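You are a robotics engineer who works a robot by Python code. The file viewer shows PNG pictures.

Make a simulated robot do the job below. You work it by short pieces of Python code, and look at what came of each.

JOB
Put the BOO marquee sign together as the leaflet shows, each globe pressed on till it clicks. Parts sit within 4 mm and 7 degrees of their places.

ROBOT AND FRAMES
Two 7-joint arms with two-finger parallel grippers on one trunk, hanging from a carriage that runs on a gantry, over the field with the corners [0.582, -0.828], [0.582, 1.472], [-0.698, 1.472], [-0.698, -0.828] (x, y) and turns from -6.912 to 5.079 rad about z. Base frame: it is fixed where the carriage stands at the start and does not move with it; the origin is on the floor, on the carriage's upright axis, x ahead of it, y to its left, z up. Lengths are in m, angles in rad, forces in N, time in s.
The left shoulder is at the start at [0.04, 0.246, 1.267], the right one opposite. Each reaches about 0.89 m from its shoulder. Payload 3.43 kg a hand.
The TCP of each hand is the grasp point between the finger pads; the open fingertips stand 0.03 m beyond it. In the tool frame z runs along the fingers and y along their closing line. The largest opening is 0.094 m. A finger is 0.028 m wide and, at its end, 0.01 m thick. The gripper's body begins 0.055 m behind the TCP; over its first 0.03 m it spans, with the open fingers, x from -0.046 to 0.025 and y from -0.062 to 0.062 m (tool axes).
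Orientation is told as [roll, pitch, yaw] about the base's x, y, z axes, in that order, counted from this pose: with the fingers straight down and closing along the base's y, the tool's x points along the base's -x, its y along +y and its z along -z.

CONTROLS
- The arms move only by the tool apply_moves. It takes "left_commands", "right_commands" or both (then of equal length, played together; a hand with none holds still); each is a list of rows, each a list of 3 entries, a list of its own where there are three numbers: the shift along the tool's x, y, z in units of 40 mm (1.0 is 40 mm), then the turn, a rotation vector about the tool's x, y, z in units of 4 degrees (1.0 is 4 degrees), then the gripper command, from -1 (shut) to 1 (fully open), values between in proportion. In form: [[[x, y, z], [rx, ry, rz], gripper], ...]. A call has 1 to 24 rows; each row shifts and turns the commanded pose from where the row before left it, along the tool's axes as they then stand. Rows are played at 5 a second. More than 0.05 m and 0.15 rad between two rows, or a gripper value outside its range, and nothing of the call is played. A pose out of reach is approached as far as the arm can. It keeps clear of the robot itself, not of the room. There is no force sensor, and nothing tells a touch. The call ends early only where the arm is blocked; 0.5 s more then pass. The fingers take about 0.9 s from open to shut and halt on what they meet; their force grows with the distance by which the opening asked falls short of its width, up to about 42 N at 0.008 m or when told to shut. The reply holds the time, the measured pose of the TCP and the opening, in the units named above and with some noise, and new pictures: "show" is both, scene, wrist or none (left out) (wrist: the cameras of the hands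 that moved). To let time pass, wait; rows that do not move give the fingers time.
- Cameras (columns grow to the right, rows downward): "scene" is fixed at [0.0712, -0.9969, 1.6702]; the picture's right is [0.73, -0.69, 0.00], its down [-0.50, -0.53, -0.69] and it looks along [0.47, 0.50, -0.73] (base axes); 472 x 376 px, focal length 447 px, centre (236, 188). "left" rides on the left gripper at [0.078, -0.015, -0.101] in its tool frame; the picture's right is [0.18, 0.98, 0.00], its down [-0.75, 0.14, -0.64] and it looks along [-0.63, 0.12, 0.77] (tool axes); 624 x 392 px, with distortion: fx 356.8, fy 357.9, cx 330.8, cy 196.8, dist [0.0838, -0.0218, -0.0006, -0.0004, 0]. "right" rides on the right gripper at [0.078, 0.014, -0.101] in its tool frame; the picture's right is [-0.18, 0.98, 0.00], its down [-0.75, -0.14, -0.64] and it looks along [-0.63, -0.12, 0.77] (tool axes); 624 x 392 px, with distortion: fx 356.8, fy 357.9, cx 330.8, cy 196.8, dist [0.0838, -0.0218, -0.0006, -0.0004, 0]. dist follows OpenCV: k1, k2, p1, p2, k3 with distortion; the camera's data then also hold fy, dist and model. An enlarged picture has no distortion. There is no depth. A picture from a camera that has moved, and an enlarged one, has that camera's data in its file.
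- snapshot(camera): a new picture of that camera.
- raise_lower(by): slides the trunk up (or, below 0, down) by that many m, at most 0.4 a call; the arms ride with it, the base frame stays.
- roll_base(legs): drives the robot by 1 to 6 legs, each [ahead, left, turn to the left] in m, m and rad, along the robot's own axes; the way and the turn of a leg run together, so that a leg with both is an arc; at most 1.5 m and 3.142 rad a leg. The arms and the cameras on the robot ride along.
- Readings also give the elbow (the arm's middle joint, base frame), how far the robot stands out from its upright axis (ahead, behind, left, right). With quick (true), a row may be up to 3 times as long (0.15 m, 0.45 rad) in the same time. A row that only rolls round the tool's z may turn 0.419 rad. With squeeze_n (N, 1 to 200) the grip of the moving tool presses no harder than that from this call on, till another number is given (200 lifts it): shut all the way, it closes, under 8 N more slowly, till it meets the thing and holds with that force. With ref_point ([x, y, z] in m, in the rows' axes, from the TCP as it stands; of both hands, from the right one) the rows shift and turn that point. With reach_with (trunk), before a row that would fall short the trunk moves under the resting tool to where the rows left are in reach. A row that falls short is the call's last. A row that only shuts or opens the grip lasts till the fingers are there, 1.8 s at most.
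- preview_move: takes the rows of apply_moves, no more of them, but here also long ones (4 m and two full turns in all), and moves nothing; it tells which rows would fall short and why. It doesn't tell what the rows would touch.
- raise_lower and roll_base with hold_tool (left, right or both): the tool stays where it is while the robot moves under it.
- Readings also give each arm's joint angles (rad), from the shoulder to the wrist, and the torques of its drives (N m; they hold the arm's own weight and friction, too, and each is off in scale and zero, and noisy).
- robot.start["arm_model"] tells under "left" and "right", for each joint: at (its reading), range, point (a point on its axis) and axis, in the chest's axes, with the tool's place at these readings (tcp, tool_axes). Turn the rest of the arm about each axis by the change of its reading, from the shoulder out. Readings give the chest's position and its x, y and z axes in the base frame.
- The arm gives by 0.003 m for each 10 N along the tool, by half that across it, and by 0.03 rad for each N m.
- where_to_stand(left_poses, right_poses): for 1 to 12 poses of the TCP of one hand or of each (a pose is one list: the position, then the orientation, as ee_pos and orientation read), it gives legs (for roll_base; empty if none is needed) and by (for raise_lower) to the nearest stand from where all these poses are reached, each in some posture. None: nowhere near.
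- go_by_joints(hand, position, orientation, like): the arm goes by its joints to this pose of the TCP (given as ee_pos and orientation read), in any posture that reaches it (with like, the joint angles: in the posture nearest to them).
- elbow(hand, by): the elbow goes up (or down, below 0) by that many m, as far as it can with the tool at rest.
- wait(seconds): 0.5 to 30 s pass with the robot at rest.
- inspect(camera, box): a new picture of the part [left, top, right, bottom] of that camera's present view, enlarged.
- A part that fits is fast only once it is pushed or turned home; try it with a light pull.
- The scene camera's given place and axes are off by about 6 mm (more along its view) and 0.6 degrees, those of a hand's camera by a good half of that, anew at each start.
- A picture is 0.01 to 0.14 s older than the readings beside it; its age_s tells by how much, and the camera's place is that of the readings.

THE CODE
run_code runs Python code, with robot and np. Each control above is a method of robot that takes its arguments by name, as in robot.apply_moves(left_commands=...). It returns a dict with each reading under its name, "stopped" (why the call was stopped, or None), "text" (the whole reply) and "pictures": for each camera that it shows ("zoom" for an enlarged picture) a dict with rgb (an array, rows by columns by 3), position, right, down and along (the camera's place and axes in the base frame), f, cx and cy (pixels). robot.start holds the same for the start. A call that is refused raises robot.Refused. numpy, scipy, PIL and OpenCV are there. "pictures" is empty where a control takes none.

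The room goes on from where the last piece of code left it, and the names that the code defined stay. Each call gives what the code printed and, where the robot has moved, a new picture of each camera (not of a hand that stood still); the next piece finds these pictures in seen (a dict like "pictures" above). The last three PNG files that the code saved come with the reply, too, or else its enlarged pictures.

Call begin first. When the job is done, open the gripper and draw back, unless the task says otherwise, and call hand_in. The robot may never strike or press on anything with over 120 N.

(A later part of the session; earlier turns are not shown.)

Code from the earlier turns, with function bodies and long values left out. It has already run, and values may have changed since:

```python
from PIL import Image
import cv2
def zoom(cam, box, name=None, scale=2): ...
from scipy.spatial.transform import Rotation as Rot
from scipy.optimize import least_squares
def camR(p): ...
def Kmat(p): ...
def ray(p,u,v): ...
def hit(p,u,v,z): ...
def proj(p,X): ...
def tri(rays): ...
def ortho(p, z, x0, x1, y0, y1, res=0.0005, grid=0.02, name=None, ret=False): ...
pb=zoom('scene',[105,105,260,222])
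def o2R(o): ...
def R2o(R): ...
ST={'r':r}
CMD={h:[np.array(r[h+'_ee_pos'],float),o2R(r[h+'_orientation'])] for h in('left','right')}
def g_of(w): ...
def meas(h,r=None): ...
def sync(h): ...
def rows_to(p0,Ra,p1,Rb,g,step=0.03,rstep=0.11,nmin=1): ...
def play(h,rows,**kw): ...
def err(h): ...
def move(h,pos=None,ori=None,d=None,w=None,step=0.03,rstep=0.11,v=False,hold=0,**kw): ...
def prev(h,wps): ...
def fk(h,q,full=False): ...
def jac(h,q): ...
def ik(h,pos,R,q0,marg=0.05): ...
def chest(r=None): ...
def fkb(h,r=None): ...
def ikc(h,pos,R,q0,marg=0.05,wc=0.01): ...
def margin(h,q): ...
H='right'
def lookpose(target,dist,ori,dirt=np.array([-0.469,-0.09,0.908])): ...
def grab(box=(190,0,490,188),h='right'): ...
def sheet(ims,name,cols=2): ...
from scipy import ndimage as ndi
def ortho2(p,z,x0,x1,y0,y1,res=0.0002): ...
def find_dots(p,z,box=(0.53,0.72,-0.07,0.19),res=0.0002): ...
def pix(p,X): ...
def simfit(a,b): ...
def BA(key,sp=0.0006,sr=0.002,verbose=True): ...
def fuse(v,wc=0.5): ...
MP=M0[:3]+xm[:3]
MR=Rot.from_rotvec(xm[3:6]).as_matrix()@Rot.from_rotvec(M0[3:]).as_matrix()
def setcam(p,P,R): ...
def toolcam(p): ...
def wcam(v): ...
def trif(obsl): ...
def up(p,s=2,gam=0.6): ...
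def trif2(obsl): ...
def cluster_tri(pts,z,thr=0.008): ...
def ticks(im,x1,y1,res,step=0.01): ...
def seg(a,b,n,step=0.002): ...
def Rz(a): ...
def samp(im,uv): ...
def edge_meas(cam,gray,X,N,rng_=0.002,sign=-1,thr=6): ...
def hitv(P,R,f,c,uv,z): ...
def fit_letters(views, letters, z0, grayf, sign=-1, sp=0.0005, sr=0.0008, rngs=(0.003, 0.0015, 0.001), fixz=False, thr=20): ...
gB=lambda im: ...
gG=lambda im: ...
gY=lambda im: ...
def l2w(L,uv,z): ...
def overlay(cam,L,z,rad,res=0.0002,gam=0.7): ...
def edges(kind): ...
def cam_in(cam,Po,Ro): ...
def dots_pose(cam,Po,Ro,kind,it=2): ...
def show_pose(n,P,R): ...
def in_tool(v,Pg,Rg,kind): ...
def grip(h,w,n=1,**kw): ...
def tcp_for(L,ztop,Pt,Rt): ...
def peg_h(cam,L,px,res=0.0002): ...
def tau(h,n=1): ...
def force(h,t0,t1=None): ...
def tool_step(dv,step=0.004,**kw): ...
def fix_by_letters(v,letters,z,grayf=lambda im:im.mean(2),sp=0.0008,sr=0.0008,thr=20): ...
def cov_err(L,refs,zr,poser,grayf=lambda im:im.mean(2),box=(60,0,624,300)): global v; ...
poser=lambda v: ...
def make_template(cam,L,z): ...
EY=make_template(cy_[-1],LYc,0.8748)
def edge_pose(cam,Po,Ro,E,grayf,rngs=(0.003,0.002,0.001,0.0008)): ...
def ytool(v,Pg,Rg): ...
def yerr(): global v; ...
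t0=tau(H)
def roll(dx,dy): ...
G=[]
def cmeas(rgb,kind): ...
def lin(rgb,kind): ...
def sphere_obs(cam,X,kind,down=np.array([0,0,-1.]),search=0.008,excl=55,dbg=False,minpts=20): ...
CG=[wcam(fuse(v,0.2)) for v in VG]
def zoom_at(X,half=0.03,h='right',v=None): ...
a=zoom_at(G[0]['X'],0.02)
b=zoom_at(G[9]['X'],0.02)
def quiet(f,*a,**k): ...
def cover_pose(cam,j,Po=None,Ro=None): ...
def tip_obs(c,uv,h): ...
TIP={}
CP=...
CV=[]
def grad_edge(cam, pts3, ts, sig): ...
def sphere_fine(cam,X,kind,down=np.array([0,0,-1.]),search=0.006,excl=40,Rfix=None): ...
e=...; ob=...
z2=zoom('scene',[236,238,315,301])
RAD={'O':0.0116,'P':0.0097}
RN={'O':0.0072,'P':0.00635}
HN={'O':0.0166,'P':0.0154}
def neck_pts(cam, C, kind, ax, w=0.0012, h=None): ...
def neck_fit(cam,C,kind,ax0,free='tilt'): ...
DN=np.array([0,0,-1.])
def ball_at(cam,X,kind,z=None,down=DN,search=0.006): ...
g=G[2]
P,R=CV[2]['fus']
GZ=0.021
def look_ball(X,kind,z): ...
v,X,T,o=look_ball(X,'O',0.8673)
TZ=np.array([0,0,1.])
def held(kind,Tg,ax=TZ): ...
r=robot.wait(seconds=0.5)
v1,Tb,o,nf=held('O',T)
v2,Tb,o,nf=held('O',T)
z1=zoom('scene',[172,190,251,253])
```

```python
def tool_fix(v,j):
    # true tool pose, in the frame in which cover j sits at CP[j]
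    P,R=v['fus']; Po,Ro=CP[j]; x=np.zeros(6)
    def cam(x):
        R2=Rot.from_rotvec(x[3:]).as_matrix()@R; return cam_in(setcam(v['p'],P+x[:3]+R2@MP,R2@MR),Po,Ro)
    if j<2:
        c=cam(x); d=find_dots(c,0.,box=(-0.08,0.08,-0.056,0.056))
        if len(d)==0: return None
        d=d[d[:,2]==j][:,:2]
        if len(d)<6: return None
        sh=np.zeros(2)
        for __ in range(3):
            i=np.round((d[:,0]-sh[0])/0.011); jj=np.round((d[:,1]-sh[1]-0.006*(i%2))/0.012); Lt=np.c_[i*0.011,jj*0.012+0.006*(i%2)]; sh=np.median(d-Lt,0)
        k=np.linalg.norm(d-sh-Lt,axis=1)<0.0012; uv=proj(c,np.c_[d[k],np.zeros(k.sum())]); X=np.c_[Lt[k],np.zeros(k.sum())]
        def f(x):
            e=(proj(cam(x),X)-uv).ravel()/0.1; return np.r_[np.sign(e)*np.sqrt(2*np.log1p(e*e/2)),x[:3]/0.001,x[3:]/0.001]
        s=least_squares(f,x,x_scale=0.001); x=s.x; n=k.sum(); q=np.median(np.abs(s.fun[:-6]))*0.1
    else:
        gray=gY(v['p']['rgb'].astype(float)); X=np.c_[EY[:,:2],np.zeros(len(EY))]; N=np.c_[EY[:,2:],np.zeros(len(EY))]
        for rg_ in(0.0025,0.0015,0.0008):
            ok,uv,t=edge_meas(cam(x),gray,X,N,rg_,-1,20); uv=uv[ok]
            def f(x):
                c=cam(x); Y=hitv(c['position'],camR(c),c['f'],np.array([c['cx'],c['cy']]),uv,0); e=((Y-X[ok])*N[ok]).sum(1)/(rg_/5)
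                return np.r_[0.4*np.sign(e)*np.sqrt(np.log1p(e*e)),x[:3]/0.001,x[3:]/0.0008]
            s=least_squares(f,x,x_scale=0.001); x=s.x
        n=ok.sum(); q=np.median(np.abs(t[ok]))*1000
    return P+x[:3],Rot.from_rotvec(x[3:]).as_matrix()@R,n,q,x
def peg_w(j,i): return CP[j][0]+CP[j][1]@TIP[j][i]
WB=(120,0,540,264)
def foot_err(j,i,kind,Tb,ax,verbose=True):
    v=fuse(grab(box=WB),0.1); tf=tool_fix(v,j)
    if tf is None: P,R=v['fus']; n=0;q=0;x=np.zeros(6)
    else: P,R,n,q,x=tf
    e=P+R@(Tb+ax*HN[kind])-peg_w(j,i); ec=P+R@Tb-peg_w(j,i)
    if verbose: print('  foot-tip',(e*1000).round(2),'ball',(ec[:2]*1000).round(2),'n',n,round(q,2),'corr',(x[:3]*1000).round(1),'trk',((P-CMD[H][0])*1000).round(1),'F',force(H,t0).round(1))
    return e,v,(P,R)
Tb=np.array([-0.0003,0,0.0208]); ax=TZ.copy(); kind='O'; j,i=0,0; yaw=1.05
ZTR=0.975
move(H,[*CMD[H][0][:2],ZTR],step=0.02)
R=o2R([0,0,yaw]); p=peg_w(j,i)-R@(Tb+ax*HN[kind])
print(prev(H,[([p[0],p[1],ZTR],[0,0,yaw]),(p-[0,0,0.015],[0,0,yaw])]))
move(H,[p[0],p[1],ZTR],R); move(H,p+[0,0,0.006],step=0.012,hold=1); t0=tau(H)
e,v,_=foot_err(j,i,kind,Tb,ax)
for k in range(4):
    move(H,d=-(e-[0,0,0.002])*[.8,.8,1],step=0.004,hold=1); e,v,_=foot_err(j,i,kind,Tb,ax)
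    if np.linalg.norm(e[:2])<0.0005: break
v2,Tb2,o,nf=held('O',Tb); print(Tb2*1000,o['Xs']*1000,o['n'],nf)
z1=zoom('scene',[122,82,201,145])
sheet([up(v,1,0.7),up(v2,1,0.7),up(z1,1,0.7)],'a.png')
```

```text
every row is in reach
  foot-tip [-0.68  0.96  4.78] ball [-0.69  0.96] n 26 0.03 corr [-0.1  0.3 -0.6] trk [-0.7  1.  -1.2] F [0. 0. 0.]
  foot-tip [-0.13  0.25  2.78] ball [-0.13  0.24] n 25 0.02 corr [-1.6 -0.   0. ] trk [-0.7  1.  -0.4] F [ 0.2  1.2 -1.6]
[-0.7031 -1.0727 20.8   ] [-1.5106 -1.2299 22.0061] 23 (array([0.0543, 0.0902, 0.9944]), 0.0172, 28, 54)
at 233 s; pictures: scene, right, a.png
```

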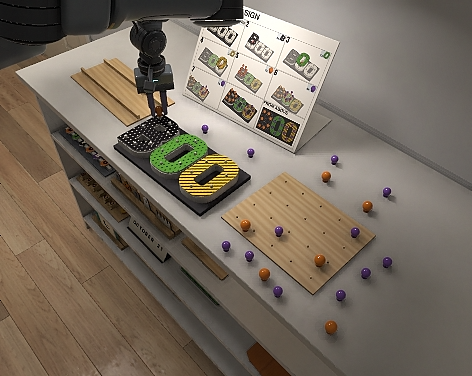

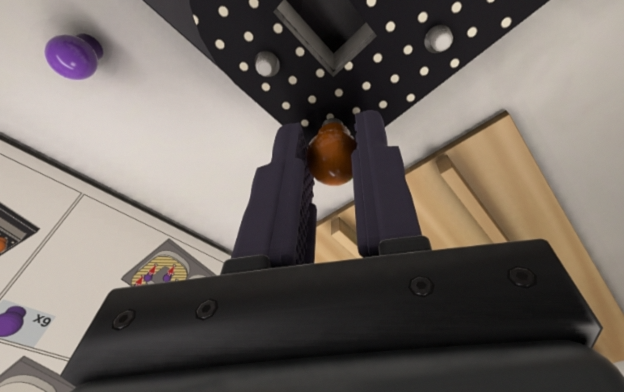

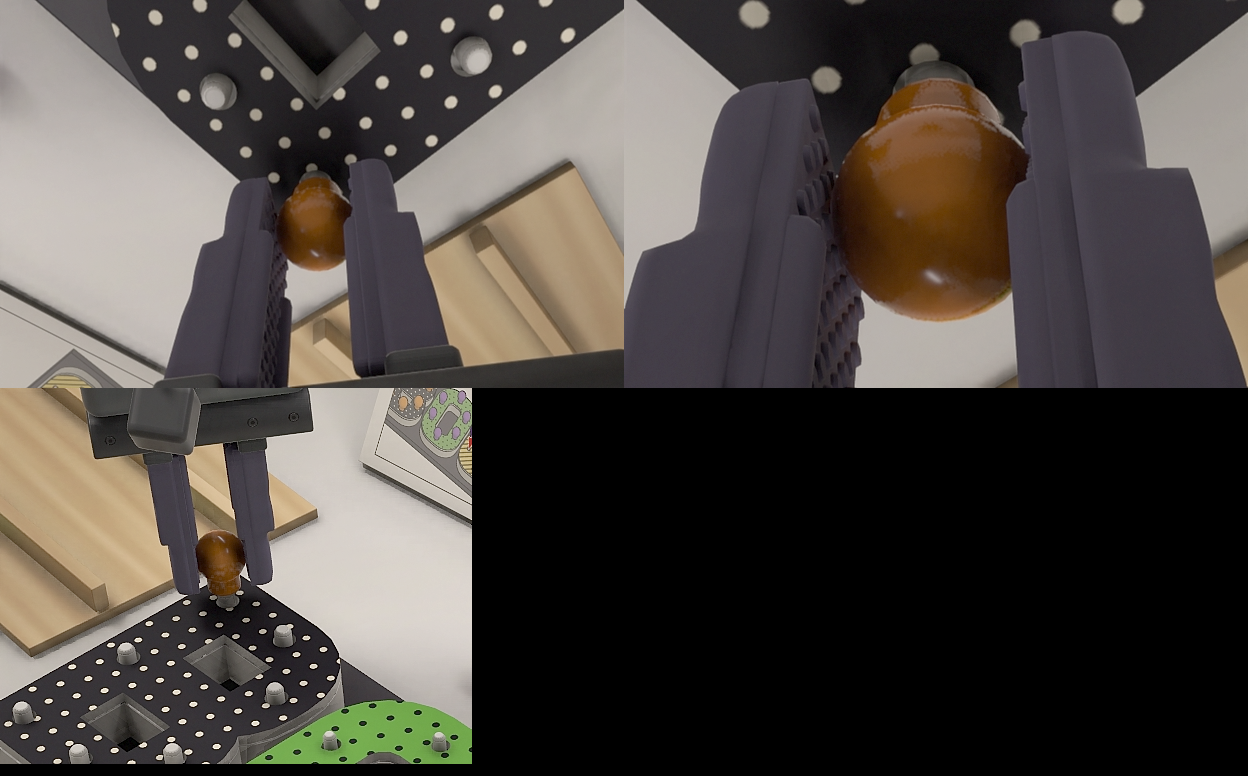

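```python
HB=(280,112,384,196)
def ball_shift(kind,Tb,ax=TZ,v=None):
    # shift of the held ball and of its foot in the picture, as tool x (mm) at unchanged z
    v=v or grab(box=HB); c=toolcam(v['p']); o=MP; im=np.sqrt(c['rgb'].astype(float))
    im=cv2.GaussianBlur(im,(0,0),1.2); gy=np.gradient(im,axis=0); gx=np.gradient(im,axis=1)
    def score(Q,N):
        uv=proj(c,Q); n=proj(c,Q+N*1e-4)-uv; n/=np.linalg.norm(n,axis=1)[:,None]
        g=np.stack([samp(gx[...,k],uv)*n[:,0]+samp(gy[...,k],uv)*n[:,1] for k in range(3)],1); return np.minimum(np.linalg.norm(g,axis=1),0.6).mean()
    sh=np.arange(-0.004,0.00401,0.00005); an=np.radians(np.r_[np.arange(-60,61,4.),np.arange(130,231,4.)]); S=[];S2=[]
    for s in sh:
        C=Tb+[s,0,0]; d=(C-o)/np.linalg.norm(C-o); e1=TZ-d*(TZ@d); e1/=np.linalg.norm(e1); e2=np.cross(d,e1); U=np.cos(an)[:,None]*e1+np.sin(an)[:,None]*e2
        S.append(score(C+U*RAD[kind]*1.003,U))
    sb=sh[np.argmax(S)]
    return sb*1000,max(S),v
print(ball_shift('O',Tb)[:2],ball_shift('O',Tb,v=v1)[:2])
t0=tau(H); tiles=[]
for k in range(7):
    move(H,d=[-0.5*e[0],-0.5*e[1],-0.002] if k<3 else [0,0,-0.002],step=0.002,hold=1)
    e,v,(P,R)=foot_err(j,i,kind,Tb,ax); s,q,vb=ball_shift('O',Tb); print('     ball shift',round(s,2),round(q,2),'w',ST['r']['right_gripper_width']); tiles.append(up(vb,0.6,0.6))
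    if (P-CMD[H][0])[2]>0.004 or abs(s)>1.5: break
z1=zoom('scene',[122,82,201,145],'b.png')
sheet(tiles,'a.png',3)
```

```text
(np.float64(0.14999999999997482), np.float64(0.5431827692927824)) (np.float64(0.39999999999997327), np.float64(0.5429138318512976))
  foot-tip [-0.08  0.35  1.06] ball [-0.07  0.34] n 24 0.03 corr [-0.7  1.1  0.1] trk [-0.7  1.2 -0.2] F [-0.  -0.2  0.3]
     ball shift 0.05 0.54 w 0.0217
  foot-tip [ 0.17 -0.23 -1.17] ball [ 0.19 -0.24] n 23 0.04 corr [-0.3 -0.3  0.5] trk [-0.4  0.8 -0.4] F [-0.1 -0.6  0.2]
     ball shift -0.0 0.54 w 0.0217
  foot-tip [-0.09 -0.4  -3.5 ] ball [-0.08 -0.42] n 25 0.04 corr [-1.  -0.1 -0.5] trk [-0.6  0.5 -0.7] F [-0.1  0.2 -0.2]
     ball shift -0.05 0.53 w 0.0217
  foot-tip [-0.13 -0.38 -4.7 ] ball [-0.12 -0.4 ] n 26 0.03 corr [-1.   0.5 -0.2] trk [-0.7  0.5  0.1] F [-0.3 -0.5  0.9]
     ball shift -0.15 0.56 w 0.0217
  foot-tip [-0.25 -0.46 -6.21] ball [-0.24 -0.46] n 26 0.02 corr [-0.9  0.4  0.1] trk [-0.8  0.5  0.6] F [ 1.   0.3 -2.7]
     ball shift -0.2 0.56 w 0.0217
  foot-tip [-0.39 -0.49 -6.04] ball [-0.4  -0.48] n 25 0.04 corr [-1.   0.4  0.4] trk [-1.   0.5  2.7] F [ 1.5  0.7 -8. ]
     ball shift -0.2 0.56 w 0.0217
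right pos [0.6024, -0.1288, 0.9273] ori [0.0, 0.002, 1.053] err mm [-0.   0.5  4.5] deg [-0.1   0.06  0.17] w 0.0217 q [1.278, 0.063, -1.932, 1.52, -1.176, -0.272, 1.977]
  foot-tip [-0.4  -0.47 -6.09] ball [-0.38 -0.46] n 27 0.04 corr [-0.9  0.4  0.6] trk [-0.9  0.5  4.7] F [  3.2   2.  -14. ]
     ball shift -0.2 0.57 w 0.0217
at 237 s; pictures: scene, right, b.png, a.png
```

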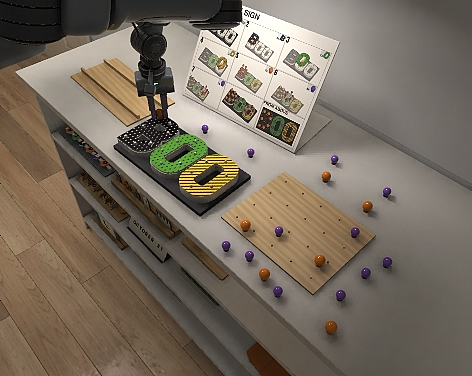

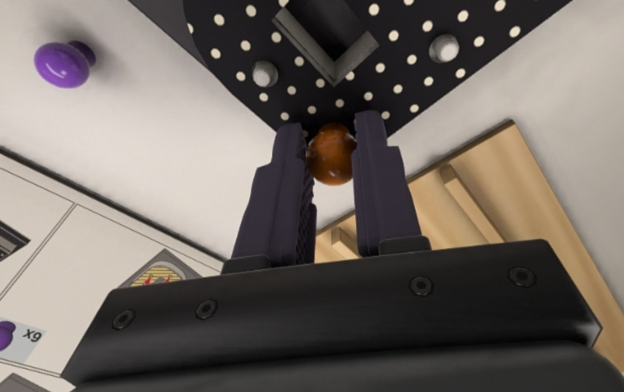

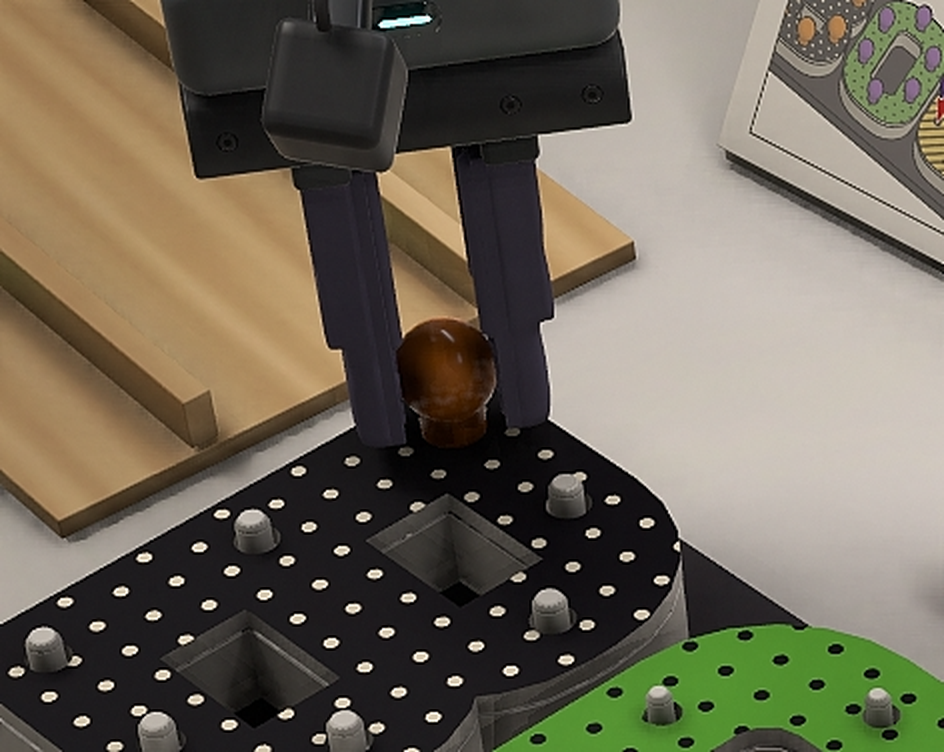

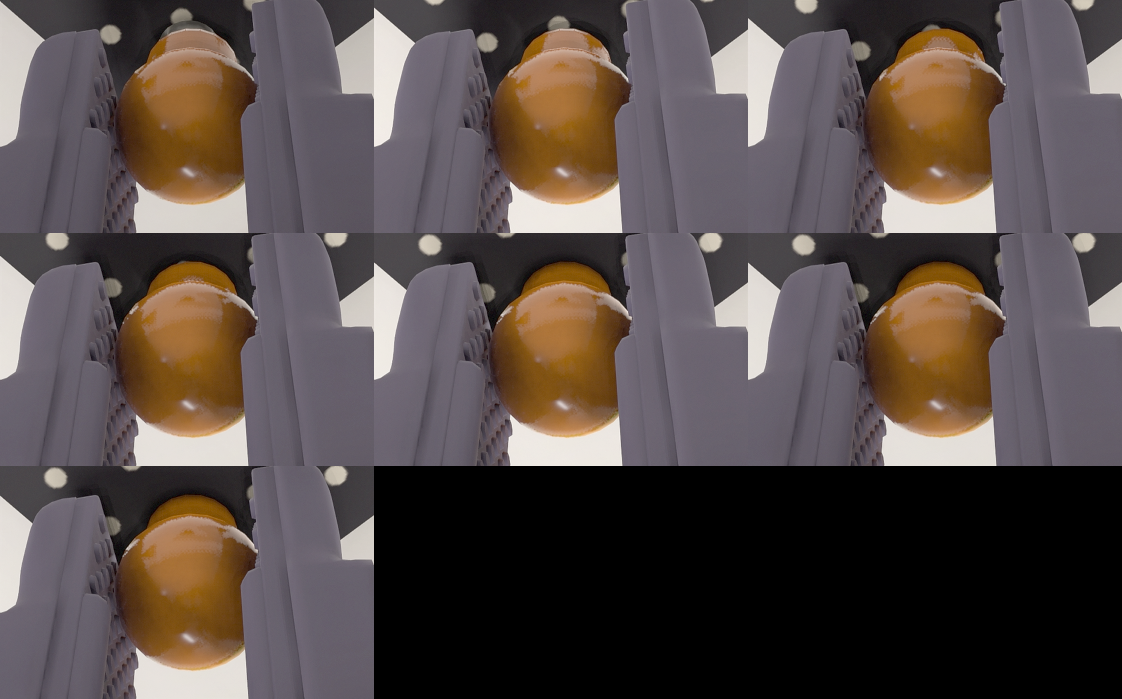

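```python
for dz in(0.003,0.002,0.001,0.001):
    move(H,d=[0,0,dz],step=0.002,hold=1)
    e,v,(P,R)=foot_err(j,i,kind,Tb,ax); s,q,vb=ball_shift('O',Tb); print('     ball shift',round(s,2),'meas z',meas(H)[0][2].round(4),'true z',P[2].round(4))
Image.fromarray(up(vb,1,0.6)).save('a.png')
```

```text
foot-tip [-0.41 -0.47 -6.04] ball [-0.43 -0.47] n 27 0.02 corr [-1.   0.4  0.3] trk [-1.   0.5  1.7] F [ 1.7  1.1 -6.8]
     ball shift -0.2 meas z 0.9273 true z 0.9276
  foot-tip [-0.41 -0.47 -6.09] ball [-0.43 -0.47] n 27 0.03 corr [-1.   0.4  0. ] trk [-1.   0.5 -0.3] F [ 0.3  0.  -0.8]
     ball shift -0.2 meas z 0.9273 true z 0.9275
  foot-tip [-0.4  -0.46 -6.07] ball [-0.44 -0.47] n 27 0.02 corr [-1.   0.5 -0. ] trk [-1.   0.5 -1.3] F [-0.6 -0.7  3.2]
     ball shift -0.2 meas z 0.9273 true z 0.9275
  foot-tip [-0.42 -0.47 -6.04] ball [-0.45 -0.47] n 27 0.04 corr [-0.5  0.2 -0.7] trk [-1.   0.5 -2.3] F [-0.5 -1.8  6.3]
     ball shift -0.2 meas z 0.928 true z 0.9276
at 239 s; pictures: scene, a.png
```

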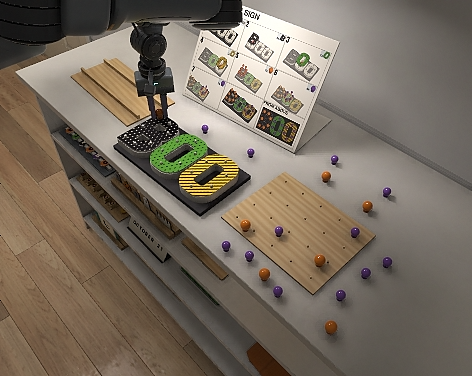

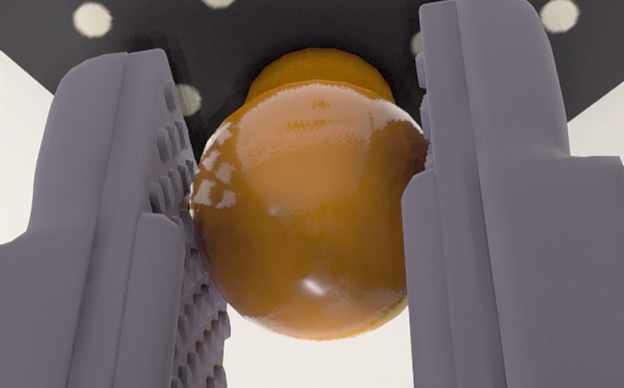

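```python
move(H,d=[0,0,-0.0023],step=0.002,hold=1)
r=grip(H,0.033); r=robot.wait(seconds=0.5); ST['r']=r
e,v,_=foot_err(j,i,kind,Tb,ax)
for dz in(0.001,0.001):
    move(H,d=[0,0,dz],step=0.002,hold=1); e,v,_=foot_err(j,i,kind,Tb,ax)
def seat_check(j,i,kind):
    X0=peg_w(j,i)+[0,0,HN[kind]-0.0065]
    v=fuse(grab(box=WB),0.1); tf=tool_fix(v,j); vz=zoom_at(X0-[0,0,0.003],0.022); vz['fus']=tf[:2] if tf else v['fus']; c=wcam(vz)
    o=sphere_fine(c,X0,kind,search=0.004)
    if o is None: print('no ball'); return vz,None
    t=((X0-o['o'])[:2]@o['d'][:2])/(o['d'][:2]@o['d'][:2]); X=o['o']+o['d']*t
    print('  seated: ball over cover mm',((X[2]-CP[j][0][2])*1000).round(2),'off axis',((X-X0)[:2]*1000).round(2),'by size',((o['o']+o['d']*RAD[kind]/o['sin']-peg_w(j,i)+[0,0,0.007])*1000).round(1),'n',o['n'])
    return vz,X
move(H,d=[0,0,0.025],step=0.008,hold=1)
vz,X=seat_check(j,i,kind)
z1=zoom('scene',[122,82,201,145])
sheet([up(vz,1,0.7),up(z1,1,0.7)],'a.png')
DONE={(0,0):2}
```

```text
foot-tip [-0.43 -0.46 -6.12] ball [-0.43 -0.46] n 23 0.02 corr [ 0.   0.2 -0.1] trk [-1.   0.5 -0. ] F [-0.2 -0.7  0.3]
  foot-tip [-0.47 -0.39 -5.08] ball [-0.47 -0.4 ] n 23 0.02 corr [-0.4  0.2 -0.2] trk [-1.   0.5  0. ] F [-0.2 -1.4  1.8]
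  foot-tip [-0.47 -0.37 -4.02] ball [-0.48 -0.37] n 25 0.03 corr [-0.5 -0.6 -0.4] trk [-1.1  0.6  0.1] F [-0.1 -1.4  1.7]
  seated: ball over cover mm 16.63 off axis [-0.  0.] by size [-1.5 -1.8 20.8] n 116
at 244 s; pictures: scene, right, a.png
```

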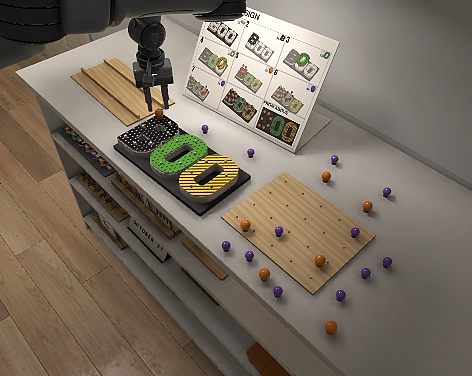

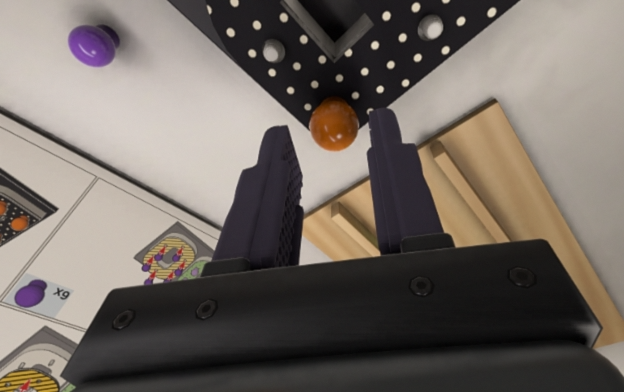

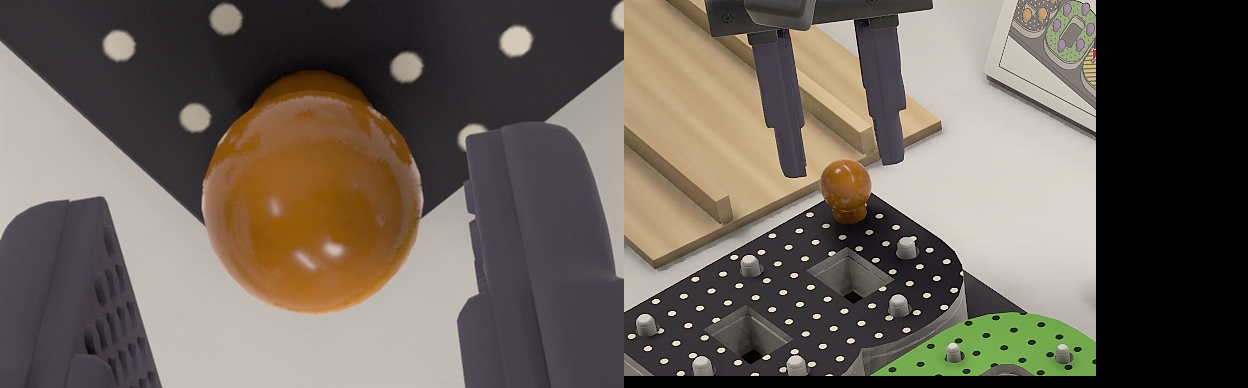

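```python
G[2]['done']=True
ONB={3,4,11,12}
for n,g in enumerate(G): g['X']=np.array([*g['X'][:2],{'O':0.8666,'P':0.8654}[g['kind']]+(0.006 if n in ONB else 0)])
HF={'O':0.0168,'P':0.0154}; GZ={'O':0.021,'P':0.022}
def clearance(C,yaw,others,w):
    R=o2R([0,0,yaw]); m=1
    for X,r_ in others:
        t=np.abs(R.T@(X-C)); dx=max(t[0]-0.0145,0); dy=max(t[1]-(w/2+0.0105),w/2-0.008-t[1],0); m=min(m,np.hypot(dx,dy)-r_)
    return m
def best_yaw(C,others,w,pref,lo,hi,want=0.010):
    ys=np.arange(lo,hi+1e-6,0.05); s=[min(clearance(C,y,others,w),want)-0.002*abs(y-pref) for y in ys]; y=ys[int(np.argmax(s))]
    return y,clearance(C,y,others,w)
def placed(): return [(peg_w(jj,ii)+[0,0,0.01],RAD['O' if jj==0 else 'P']) for jj,ii in DONE]
HOLD={}
def need(t):
    if not t.startswith('every'): raise RuntimeError(t)
def pick(n,pref=1.3,lo=0.4,hi=2.0):
    g=G[n]; kind=g['kind']; X=g['X'].copy(); z=X[2]; w=2*RAD[kind]+0.016
    yaw,cl=best_yaw(X,[(o['X'],RAD[o['kind']]) for m,o in enumerate(G) if m!=n and not o.get('done')],w,pref,lo,hi)
    print('PICK',n,kind,X,'yaw',round(yaw,2),'clear',round(cl,4)); ori=[0,0,yaw]
    up0=[*CMD[H][0][:2],max(ZTR,CMD[H][0][2])]
    need(prev(H,[(up0,R2o(CMD[H][1])),([*X[:2],ZTR],ori),(X+[0,0,GZ[kind]-0.002],ori)]))
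    move(H,up0,step=0.02); move(H,[*X[:2],ZTR],ori,w=w); move(H,X+[0,0,0.053],step=0.02,hold=1)
    v,X,T,o=look_ball(X,kind,z); print('  hover',(T*1000).round(1),o['n'],o['Xs'])
    if np.abs(T[:2]).max()>0.003:
        move(H,d=CMD[H][1]@(T*[1,1,0]),step=0.008,hold=1); v,X,T,o=look_ball(X,kind,z); print('  hover',(T*1000).round(1),o['n'],o['Xs'])
    assert np.abs(T[:2]).max()<0.0035
    move(H,d=CMD[H][1]@(T-[0,0,GZ[kind]]),step=0.007,hold=1)
    for k in range(4):
        v,X,T,o=look_ball(X,kind,z); print('  low',(T*1000).round(2),o['n'],o['Xs'])
        if abs(T[1])<0.00045 and abs(T[0])<0.002 and abs(T[2]-GZ[kind])<0.0018: break
        if k<3: move(H,d=CMD[H][1]@((T-[0,0,GZ[kind]])*[.6,.9,.6]),step=0.004,hold=1)
    g['X']=X
    r=grip(H,0,squeeze_n=20); r=robot.wait(seconds=0.5); ST['r']=r; wd=r['right_gripper_width']
    assert abs(wd-(2*RAD[kind]-0.0015))<0.002, wd
    move(H,d=[0,0,0.016],step=0.005,hold=1)
    Tg=np.array([T[0],0,T[2]]); s,q,vb=ball_shift(kind,Tg); Tb=Tg+[s/1000,0,0]
    nf=neck_fit(toolcam(vb['p']),Tb,kind,TZ); print('  held',(Tb*1000).round(2),'q',round(q,2),'w',wd,'neck',nf)
    ax=nf[0] if nf and nf[2]>=20 else TZ.copy()
    HOLD.update(n=n,kind=kind,Tb=Tb,ax=ax,vb=vb,nf=nf); g['done']=True
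    assert abs(s)<1.5 and np.hypot(*ax[:2])<0.09
def ferr(j,i,tag=''):
    kind,Tb,ax=HOLD['kind'],HOLD['Tb'],HOLD['ax']
    v=fuse(grab(box=WB),0.1); tf=tool_fix(v,j); assert tf is not None
    P,R,n,q,x=tf; e=P+R@(Tb+ax*HF[kind])-peg_w(j,i); trk=P-CMD[H][0]; F=force(H,HOLD['t0'])
    print('  %-6s foot-tip'%tag,(e*1000).round(2),'n',n,round(q,2),'corr',(x[:3]*1000).round(1),'trk',(trk*1000).round(1),'F',F.round(1))
    assert np.abs(x[:3]).max()<0.0035
    HOLD['v']=v; return e,trk,F
def place(j,i,pref=1.3,lo=0.7,hi=2.6):
    kind,Tb,ax=HOLD['kind'],HOLD['Tb'],HOLD['ax']; wrel=2*RAD[kind]+0.008
    yaw,cl=best_yaw(peg_w(j,i)+[0,0,0.01],placed(),wrel,pref,lo,hi); print('PLACE',j,i,'yaw',round(yaw,2),'clear',round(cl,4)); assert cl>0.003
    ori=[0,0,yaw]; R=o2R(ori); p=peg_w(j,i)-R@(Tb+ax*HF[kind]); up0=[*CMD[H][0][:2],ZTR]
    need(prev(H,[(up0,R2o(CMD[H][1])),([*p[:2],ZTR],ori),(p-[0,0,0.013],ori)]))
    move(H,up0,step=0.02); move(H,[*p[:2],ZTR],ori); move(H,p+[0,0,0.007],step=0.012,hold=1); HOLD['t0']=tau(H)
    e,trk,F=ferr(j,i,'hover')
    for k in range(5):
        move(H,d=-(e-[0,0,0.0022])*[.8,.8,1],step=0.004,hold=1); e,trk,F=ferr(j,i,'align')
        if np.linalg.norm(e[:2])<0.0006 and e[2]<0.004: break
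    assert np.linalg.norm(e[:2])<0.001
    s,q,vb=ball_shift(kind,Tb); print('  slip on the way',round(s,2)); assert abs(s)<0.8
    HOLD['t0']=tau(H); trk0=trk[2]
    for k in range(5):
        move(H,d=[-0.5*e[0],-0.5*e[1],-0.0024],step=0.002,hold=1); e,trk,F=ferr(j,i,'enter')
        if e[2]<-0.003: break
        if trk[2]-trk0>0.0028 or F[2]<-8: raise RuntimeError('foot is caught on the peg')
    finish(j,i,e,trk0)
def finish(j,i,e,trk0):
    kind,Tb=HOLD['kind'],HOLD['Tb']; wrel=2*RAD[kind]+0.008
    move(H,d=[0,0,-(e[2]+0.007)-0.0042],step=0.002,hold=1); e,trk,F=ferr(j,i,'press')
    if F[2]>-11:
        move(H,d=[0,0,-min(0.003,(13+F[2])*0.00033)],step=0.002,hold=1); e,trk,F=ferr(j,i,'press')
    s,q,vb=ball_shift(kind,Tb); print('  slip',round(s,2)); HOLD['vp']=vb
    assert e[2]<-0.0055 and abs(s)<1.2
    e0=e; load=-F[2]*0.00033
    move(H,d=[0,0,load+0.002],step=0.002,hold=1); e,trk,F=ferr(j,i,'pull')
    if F[2]<4.8 and e[2]-e0[2]<0.0003:
        move(H,d=[0,0,0.0007],step=0.002,hold=1); e,trk,F=ferr(j,i,'pull')
    print('  rise under pull mm',((e[2]-e0[2])*1000).round(2),'force',F[2].round(1))
    assert e[2]-e0[2]<0.0004 and F[2]>3.5, 'not fast'
    move(H,d=[0,0,-F[2]*0.00033],step=0.002,hold=1)
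    r=grip(H,wrel); r=robot.wait(seconds=0.5); ST['r']=r
    DONE[(j,i)]=HOLD['n']
    move(H,d=[0,0,0.027],step=0.007,hold=1)
    HOLD['vz'],X=seat_check(j,i,kind)
def cycle(n,j,i,tiles=None,**kw):
    pick(n); place(j,i,**kw)
    if tiles is not None: tiles+= [up(HOLD['vb'],0.6,0.65),up(HOLD['vp'],0.6,0.65),up(HOLD['vz'],0.6,0.65)]
tiles=[]; cycle(3,0,1,tiles); sheet(tiles,'a.png',3)
```

```text
PICK 3 O [ 0.5223 -0.555   0.8726] yaw 1.3 clear 0.0241
  hover [-0.4 -0.6 51.8] 118 [ 0.5207 -0.5568  0.8747]
  low [ 0.9  -0.44 20.61] 97 [ 0.5217 -0.5555  0.8739]
  held [ 1.25  0.   20.61] q 0.46 w 0.0218 neck (array([-0.0211, -0.0045,  0.9998]), 0.0172, 43, 46)
PLACE 0 1 yaw 1.3 clear 0.0128
  hover  foot-tip [-0.36  1.14  6.28] n 37 0.03 corr [-0.7  0.1 -0.3] trk [-0.3  1.  -0.7] F [0. 0. 0.]
  align  foot-tip [0.22 0.28 2.27] n 36 0.03 corr [-0.5  0.2 -0.5] trk [-0.   1.1 -0.6] F [-0.5 -1.2  1.5]
  slip on the way -0.2
  enter  foot-tip [ 0.19 -0.01 -0.1 ] n 36 0.03 corr [-0.6  0.2 -1. ] trk [ 0.1  0.9 -0.6] F [ 0.2  1.  -1. ]
  enter  foot-tip [-0.05  0.05 -2.45] n 36 0.03 corr [-0.4 -0.5 -0.6] trk [-0.1  0.9 -0.6] F [ 0.3  0.9 -0.9]
  enter  foot-tip [-0.26  0.17 -4.66] n 34 0.03 corr [-0.  -0.4 -0.2] trk [-0.3  1.1 -0.4] F [ 0.6  1.1 -1.6]
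right pos [0.6053, -0.1686, 0.9268] ori [0.005, -0.003, 1.298] err mm [1.  0.7 4.6] deg [ 0.24  0.23 -0.11] w 0.0218 q [1.269, 0.175, -1.939, 1.592, -1.15, -0.302, 1.681]
  press  foot-tip [-0.32  0.33 -6.83] n 33 0.03 corr [-0.8  0.5 -0.2] trk [-0.3  1.3  4. ] F [  3.5   3.6 -16.3]
  slip -0.5
  pull   foot-tip [-0.2   0.04 -6.53] n 35 0.03 corr [-0.5  0.3 -1. ] trk [-0.2  0.9 -3.1] F [-0.2 -0.4  4.7]
  rise under pull mm 0.3 force 4.7
  seated: ball over cover mm 17.01 off axis [-0.1   0.05] by size [-1.2 -2.3 21.6] n 116
at 267 s; pictures: scene, right, a.png
```

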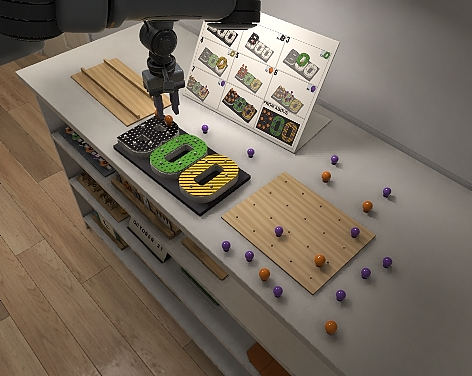

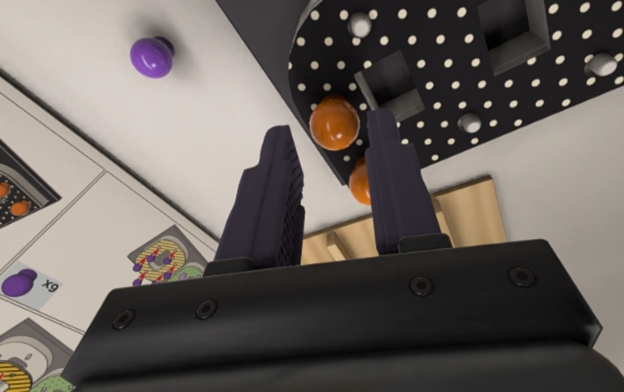

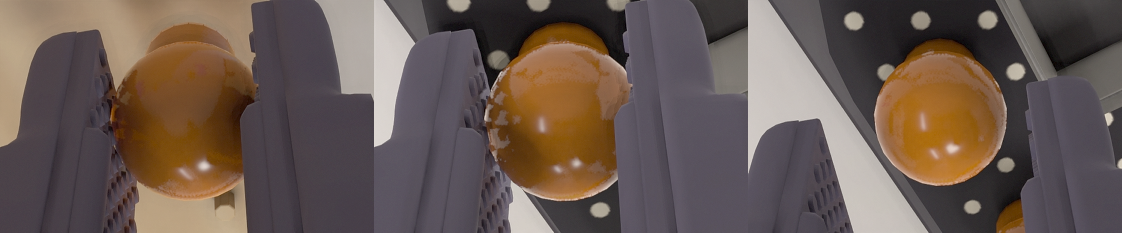

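```python
def finish(j,i,e,trk0):
    kind,Tb=HOLD['kind'],HOLD['Tb']; wrel=2*RAD[kind]+0.008
    move(H,d=[0,0,-(e[2]+0.007)-0.0042],step=0.002,hold=1); e,trk,F=ferr(j,i,'press')
    if trk[2]-trk0<0.0038:
        move(H,d=[0,0,-(0.0045-(trk[2]-trk0))],step=0.002,hold=1); e,trk,F=ferr(j,i,'press')
    s,q,vb=ball_shift(kind,Tb); print('  slip',round(s,2)); HOLD['vp']=vb
    assert e[2]<-0.0055 and abs(s)<1.2
    e0=e
    move(H,d=[0,0,trk[2]-trk0+0.0024],step=0.002,hold=1); e,trk,F=ferr(j,i,'pull')
    print('  rise under pull mm',((e[2]-e0[2])*1000).round(2),'force',F[2].round(1))
    assert e[2]-e0[2]<0.0006 and F[2]>3.0, 'not fast'
    move(H,d=[0,0,trk[2]-trk0],step=0.002,hold=1)
    r=grip(H,wrel); r=robot.wait(seconds=0.5); ST['r']=r
    DONE[(j,i)]=HOLD['n']
    move(H,d=[0,0,0.027],step=0.007,hold=1)
    HOLD['vz'],X=seat_check(j,i,kind)
tiles=[]
try:
    cycle(5,0,2,tiles); cycle(4,0,3,tiles)
finally:
    if tiles: sheet(tiles,'a.png',3)
```

```text
PICK 5 O [ 0.465  -0.6721  0.8666] yaw 1.3 clear 0.024
  hover [-0.  -0.4 51.1] 108 [ 0.4637 -0.6732  0.8687]
  low [-0.31 -0.02 21.82] 61 [ 0.4638 -0.6726  0.8684]
  held [-0.06  0.   21.82] q 0.47 w 0.0221 neck (array([-0.025 , -0.0156,  0.9996]), 0.0172, 41, 46)
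PLACE 0 2 yaw 1.3 clear 0.0105
  hover  foot-tip [-1.22  0.99  5.49] n 39 0.03 corr [-0.4 -0.5 -0.1] trk [-1.1  0.8 -1.5] F [0. 0. 0.]
  align  foot-tip [ 0.5  -0.47  2.49] n 39 0.02 corr [-0.1 -0.2 -0. ] trk [-0.4  0.2 -1.2] F [-0.2 -0.4 -0.3]
  align  foot-tip [-0.23  0.27  2.49] n 39 0.03 corr [ 0.1  0.1 -0.5] trk [-0.8  0.5 -0.9] F [-0.1  0.8 -1.6]
  slip on the way -0.1
  enter  foot-tip [-0.17  0.16  0.32] n 39 0.03 corr [-0.7 -0.3  0.6] trk [-0.8  0.6 -0.7] F [ 0.3 -0.1 -0.8]
  enter  foot-tip [-0.1   0.05 -2.41] n 39 0.03 corr [-0.2 -0.6 -0.2] trk [-0.8  0.5 -1. ] F [-0.  -0.7  0.9]
  enter  foot-tip [-0.06 -0.05 -4.84] n 37 0.03 corr [-0.3  0.2  0.1] trk [-0.9  0.4 -1.1] F [ 0.5  0.4 -1.4]
  press  foot-tip [ 0.11  0.2  -7.03] n 38 0.03 corr [-0.3  0.2  0.3] trk [-0.6  0.7  3.1] F [  2.    0.6 -11. ]
  slip -0.1
  pull   foot-tip [ 0.1   0.24 -7.  ] n 39 0.02 corr [-0.   0.7 -0.6] trk [-0.7  0.7 -3.3] F [-1.1 -0.8  6.2]
  rise under pull mm 0.03 force 6.2
  seated: ball over cover mm 17.02 off axis [-0.06  0.03] by size [-1.1 -2.3 21.5] n 121
PICK 4 O [ 0.5713 -0.7305  0.8726] yaw 1.3 clear 0.056
  hover [-0.4 -0.5 50.4] 122 [ 0.5708 -0.7306  0.874 ]
  low [-0.14 -0.64 21.33] 105 [ 0.5714 -0.7308  0.8743]
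  low [-0.36 -0.41 21.58] 102 [ 0.5715 -0.7306  0.8741]
  held [-0.46  0.   21.58] q 0.48 w 0.0221 neck (array([ 0.0267, -0.0066,  0.9996]), 0.0172, 39, 52)
PLACE 0 3 yaw 1.3 clear 0.0176
  hover  foot-tip [0.48 0.49 5.5 ] n 27 0.03 corr [-0.2 -0.4 -0. ] trk [ 0.5  0.4 -1.5] F [0. 0. 0.]
  align  foot-tip [0.68 0.35 2.16] n 26 0.02 corr [ 1.3 -0.2 -0.4] trk [ 1.   0.7 -1.5] F [-0.2  0.2  1.1]
  align  foot-tip [ 0.01 -0.3   2.33] n 27 0.03 corr [ 1.2 -0.  -0.4] trk [ 0.9  0.3 -1.4] F [-0.6 -0.4  0.5]
  slip on the way 0.25
  enter  foot-tip [-0.02 -0.4   0.13] n 25 0.03 corr [0.7 0.5 0.2] trk [ 0.9  0.1 -1.2] F [0.2 0.5 0.4]
  enter  foot-tip [ 0.14 -0.05 -2.72] n 26 0.02 corr [ 1.   0.3 -0.4] trk [ 1.1  0.2 -1.7] F [ 0.8  0.2 -0.9]
  enter  foot-tip [ 0.34 -0.23 -4.42] n 27 0.03 corr [ 1.5 -0.3 -0.7] trk [ 1.3 -0.  -1. ] F [ 0.2  1.  -1.1]
  press  foot-tip [ 0.45 -0.2  -7.52] n 23 0.02 corr [ 0.4 -0.6 -0. ] trk [1.4 0.1 2.7] F [  1.7   3.9 -14.7]
  slip 0.1
right pos [0.5182, -0.2033, 0.9263] ori [-0.001, 0.0, 1.297] err mm [ 0.8 -0.8 -4. ] deg [-0.02 -0.06 -0.17] w 0.0221 q [1.267, 0.258, -2.035, 1.902, -1.14, -0.452, 1.887]
  pull   foot-tip [ 0.01 -0.03 -7.18] n 23 0.03 corr [ 0.9  0.4 -0. ] trk [ 1.   0.2 -3.5] F [0.3 0.4 4.2]
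  rise under pull mm 0.33 force 4.2
  seated: ball over cover mm 16.91 off axis [ 0.03 -0.01] by size [-1.1 -2.4 21.6] n 98
at 319 s; pictures: scene, right, a.png
```

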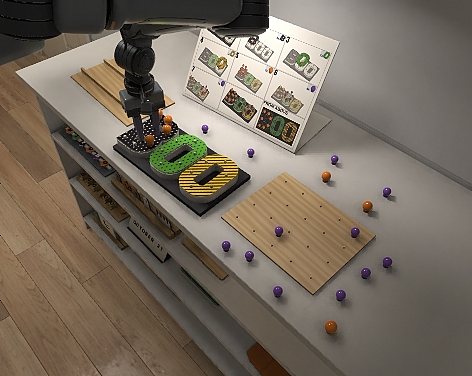

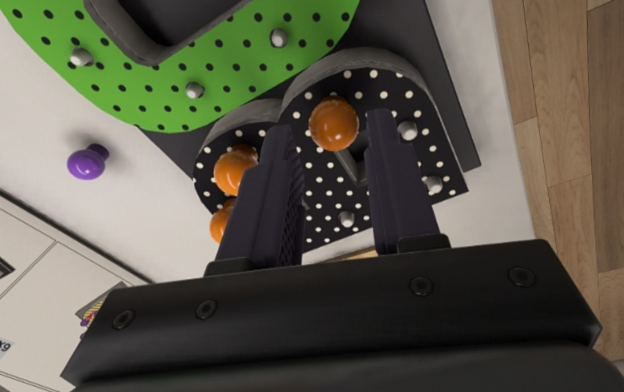

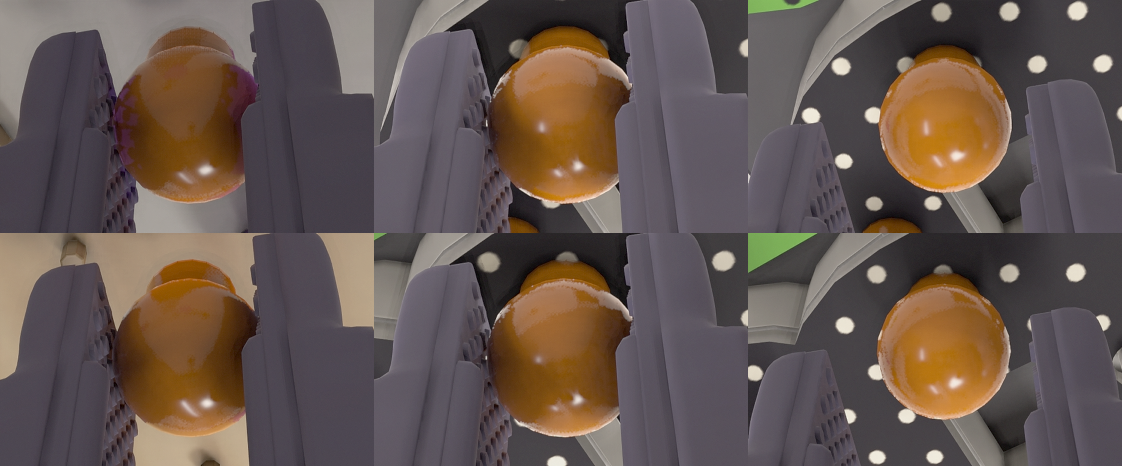

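```python
tiles=[]
try:
    cycle(6,0,4,tiles); cycle(0,0,5,tiles)
finally:
    if tiles: sheet(tiles,'a.png',3)
```

```text
PICK 6 O [ 0.4736 -0.8396  0.8666] yaw 1.3 clear 0.0334
right pos [0.4736, -0.836, 0.9724] ori [0.002, -0.004, 1.296] err mm [ 0.   3.6 -2.6] deg [ 0.25  0.05 -0.23] w 0.0389 q [1.316, 1.667, -1.972, 1.44, -0.923, 0.106, 0.077]
right pos [0.4723, -0.8369, 0.9164] ori [0.001, -0.003, 1.296] err mm [-1.3  2.7 -3.2] deg [ 0.18  0.01 -0.23] w 0.0389 q [1.201, 1.543, -2.073, 1.34, -0.712, 0.168, 0.15]
  hover [ 1.8 -0.6 50.2] 113 [ 0.4725 -0.8401  0.8685]
  low [-0.98  0.26 21.5 ] 104 [ 0.4726 -0.8394  0.8676]
  held [-1.18  0.   21.5 ] q 0.5 w 0.022 neck (array([ 0.0003, -0.0136,  0.9999]), 0.0172, 44, 48)
PLACE 0 4 yaw 1.95 clear 0.0107
  hover  foot-tip [0.99 0.7  4.56] n 39 0.03 corr [1.3 0.5 0.1] trk [ 0.9  0.5 -2.4] F [0. 0. 0.]
  align  foot-tip [0.21 1.23 2.43] n 39 0.02 corr [ 1.1  0.2 -0.9] trk [ 0.9  1.6 -2.2] F [ 0.4  1.  -1. ]
  align  foot-tip [-0.41  0.36  2.4 ] n 38 0.03 corr [1.5 0.7 0.1] trk [ 0.5  1.7 -2. ] F [ 0.3  0.2 -1. ]
  slip on the way 0.05
  enter  foot-tip [ 0.2  -0.36  0.12] n 38 0.03 corr [1.2 1.3 0.4] trk [ 0.9  1.2 -1.9] F [0.1 0.1 0. ]
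  enter  foot-tip [ 0.14 -0.46 -2.02] n 37 0.02 corr [ 1.9  0.9 -0.4] trk [ 0.9  0.9 -1.6] F [0.  0.3 0.4]
  enter  foot-tip [ 0.37  0.24 -4.32] n 36 0.02 corr [ 1.7  0.7 -0.9] trk [ 1.2  1.3 -1.5] F [ 0.2  0.8 -1.4]
  press  foot-tip [ 0.45  0.32 -7.22] n 35 0.04 corr [ 1.7  0.9 -0. ] trk [1.4 1.5 2.4] F [  1.3   1.4 -10.4]
  slip -0.3
  pull   foot-tip [-0.06  0.12 -6.89] n 36 0.03 corr [ 1.4  0.1 -1.7] trk [ 0.9  1.3 -4.1] F [-0.2 -0.5  8.3]
  rise under pull mm 0.33 force 8.3
  seated: ball over cover mm 16.95 off axis [-0.13 -0.03] by size [ 0.4 -2.6 21.6] n 127
PICK 0 O [ 0.7826 -0.5775  0.8666] yaw 1.3 clear 0.0291
  hover [ 1.1  0.5 51.1] 122 [ 0.7815 -0.579   0.8687]
  low [ 0.62 -0.22 20.79] 93 [ 0.7817 -0.5778  0.868 ]
  held [ 0.67  0.   20.79] q 0.47 w 0.0222 neck (array([-0.0251, -0.0171,  0.9995]), 0.0172, 38, 46)
PLACE 0 5 yaw 1.3 clear 0.0128
  hover  foot-tip [0.21 1.42 5.71] n 32 0.02 corr [ 1.  -0.   0.3] trk [ 0.3  1.3 -1.3] F [0. 0. 0.]
  align  foot-tip [0.26 0.05 2.51] n 30 0.03 corr [ 1.2 -0.   0.1] trk [ 0.5  1.1 -1. ] F [-0.1  1.4 -2.1]
  slip on the way -0.7
  enter  foot-tip [ 0.13  0.22 -0.1 ] n 27 0.03 corr [ 1.5 -0.  -0.4] trk [ 0.5  1.3 -1.2] F [-0.   0.1  0. ]
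  enter  foot-tip [ 0.18  0.1  -2.26] n 28 0.03 corr [ 1.7 -0.1 -0.9] trk [ 0.6  1.3 -0.9] F [ 0.3 -1.2  1.4]
  enter  foot-tip [ 0.13  0.   -4.94] n 28 0.03 corr [ 2.1 -0.4 -0.4] trk [ 0.7  1.2 -1.2] F [ 0.2 -0.5  0.5]
  press  foot-tip [ 0.22  0.2  -7.32] n 27 0.02 corr [ 1.3 -0.1  0. ] trk [0.8 1.5 2.7] F [ 1.2  0.5 -9.1]
  press  foot-tip [ 0.25  0.21 -7.37] n 26 0.03 corr [ 1.3 -0.1  0. ] trk [0.8 1.5 3.5] F [  1.5   0.8 -12.5]
  slip -0.45
  pull   foot-tip [ 0.18  0.22 -7.19] n 27 0.04 corr [ 1.6  0.1 -0.9] trk [ 0.7  1.5 -3.2] F [ 0.5 -1.7  8.2]
  rise under pull mm 0.18 force 8.2
  seated: ball over cover mm 16.58 off axis [ 0.06 -0.03] by size [-0.9 -2.1 20.7] n 82
at 373 s; pictures: scene, right, a.png
```

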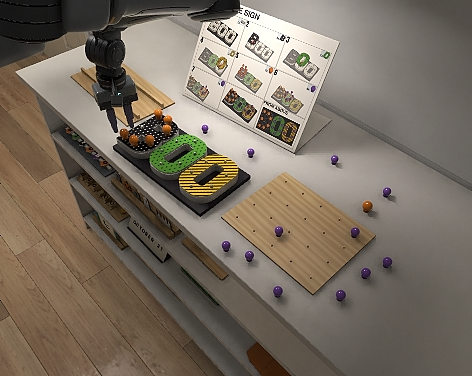

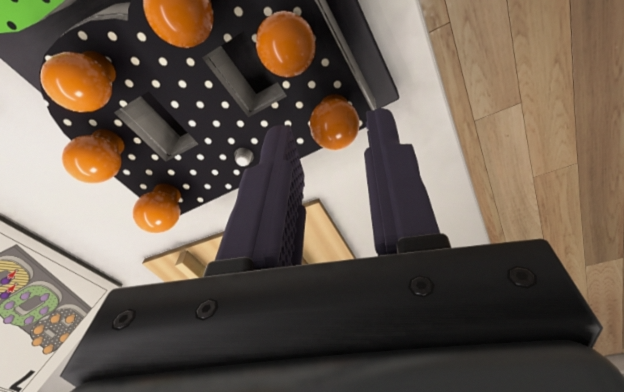

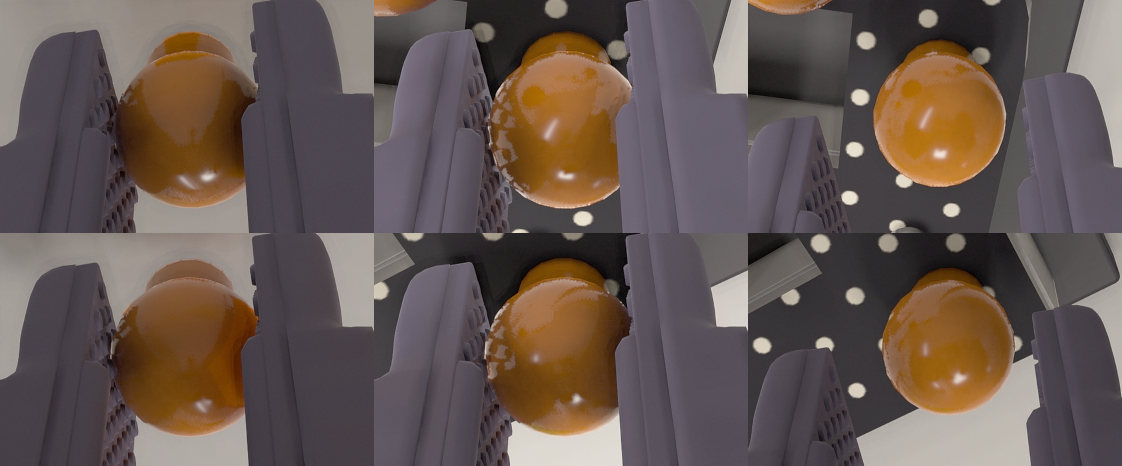

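```python
tiles=[]
try:
    cycle(1,0,6,tiles)
finally:
    if tiles: sheet(tiles,'a.png',3)
pn=zoom('scene',[105,105,260,222])
A=pb['rgb'].astype(float).mean(2); B=pn['rgb'].astype(float).mean(2)
Image.fromarray(cv2.resize(np.dstack([A,B,B]).astype(np.uint8),None,fx=2.5,fy=2.5,interpolation=cv2.INTER_CUBIC)).save('b.png')
```

```text
PICK 1 O [ 0.7758 -0.7071  0.8666] yaw 1.3 clear 0.0342
  hover [ 2.1 -0.4 50.8] 122 [ 0.7752 -0.7073  0.8689]
  low [-0.59 -0.18 20.67] 106 [ 0.7746 -0.7084  0.8676]
  held [-0.69  0.   20.67] q 0.5 w 0.0221 neck (array([ 0.0065, -0.0135,  0.9999]), 0.0172, 32, 50)
PLACE 0 6 yaw 1.3 clear 0.0176
right pos [0.5447, -0.1275, 0.939] ori [0.004, 0.0, 1.302] err mm [ 1.   3.9 -1.1] deg [0.06 0.22 0.11] w 0.0221 q [1.333, 0.04, -2.019, 1.717, -1.145, -0.298, 1.934]
  hover  foot-tip [2.97 3.07 5.19] n 34 0.03 corr [ 2.3 -0.2 -0.6] trk [ 3.1  2.9 -1.8] F [0. 0. 0.]
  align  foot-tip [0.27 0.12 2.54] n 27 0.03 corr [2.3 0.  0.2] trk [ 2.8  2.5 -1.5] F [ 0.1  0.  -0.9]
  slip on the way 0.1
  enter  foot-tip [0.26 0.   0.42] n 30 0.04 corr [ 3.2 -0.8 -0.2] trk [ 2.9  2.4 -1.2] F [0. 1. 0.]
  enter  foot-tip [-0.16  0.41 -2.28] n 32 0.04 corr [2.4 0.4 0.3] trk [ 2.6  2.8 -1.5] F [-0.4 -0.2  0.9]
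  enter  foot-tip [-0.07  0.2  -4.68] n 31 0.03 corr [ 2.9 -0.  -0.1] trk [ 2.6  2.8 -1.5] F [ 0.2  1.7 -2.3]
right pos [0.5419, -0.1313, 0.9264] ori [0.002, 0.002, 1.302] err mm [0.8 2.8 3. ] deg [-0.08  0.14  0.11] w 0.0221 q [1.309, 0.04, -2.035, 1.7, -1.129, -0.318, 1.918]
  press  foot-tip [ 0.11  0.15 -6.81] n 32 0.04 corr [ 1.9 -0.1 -0.3] trk [2.8 2.8 2.9] F [  0.6   3.4 -11.5]
  slip -0.25
right pos [0.5401, -0.1312, 0.9271] ori [0.003, -0.001, 1.304] err mm [-1.   2.9 -3. ] deg [0.1  0.15 0.23] w 0.0221 q [1.309, 0.042, -2.033, 1.705, -1.131, -0.318, 1.92]
  pull   foot-tip [ 0.01 -0.08 -6.59] n 31 0.05 corr [ 3.3  0.2 -1.2] trk [ 2.7  2.6 -3.6] F [0.3 2.  6. ]
  rise under pull mm 0.22 force 6.0
  seated: ball over cover mm 16.67 off axis [ 0.02 -0.01] by size [-1.  -2.  20.7] n 93
at 400 s; pictures: scene, right, a.png, b.png
```

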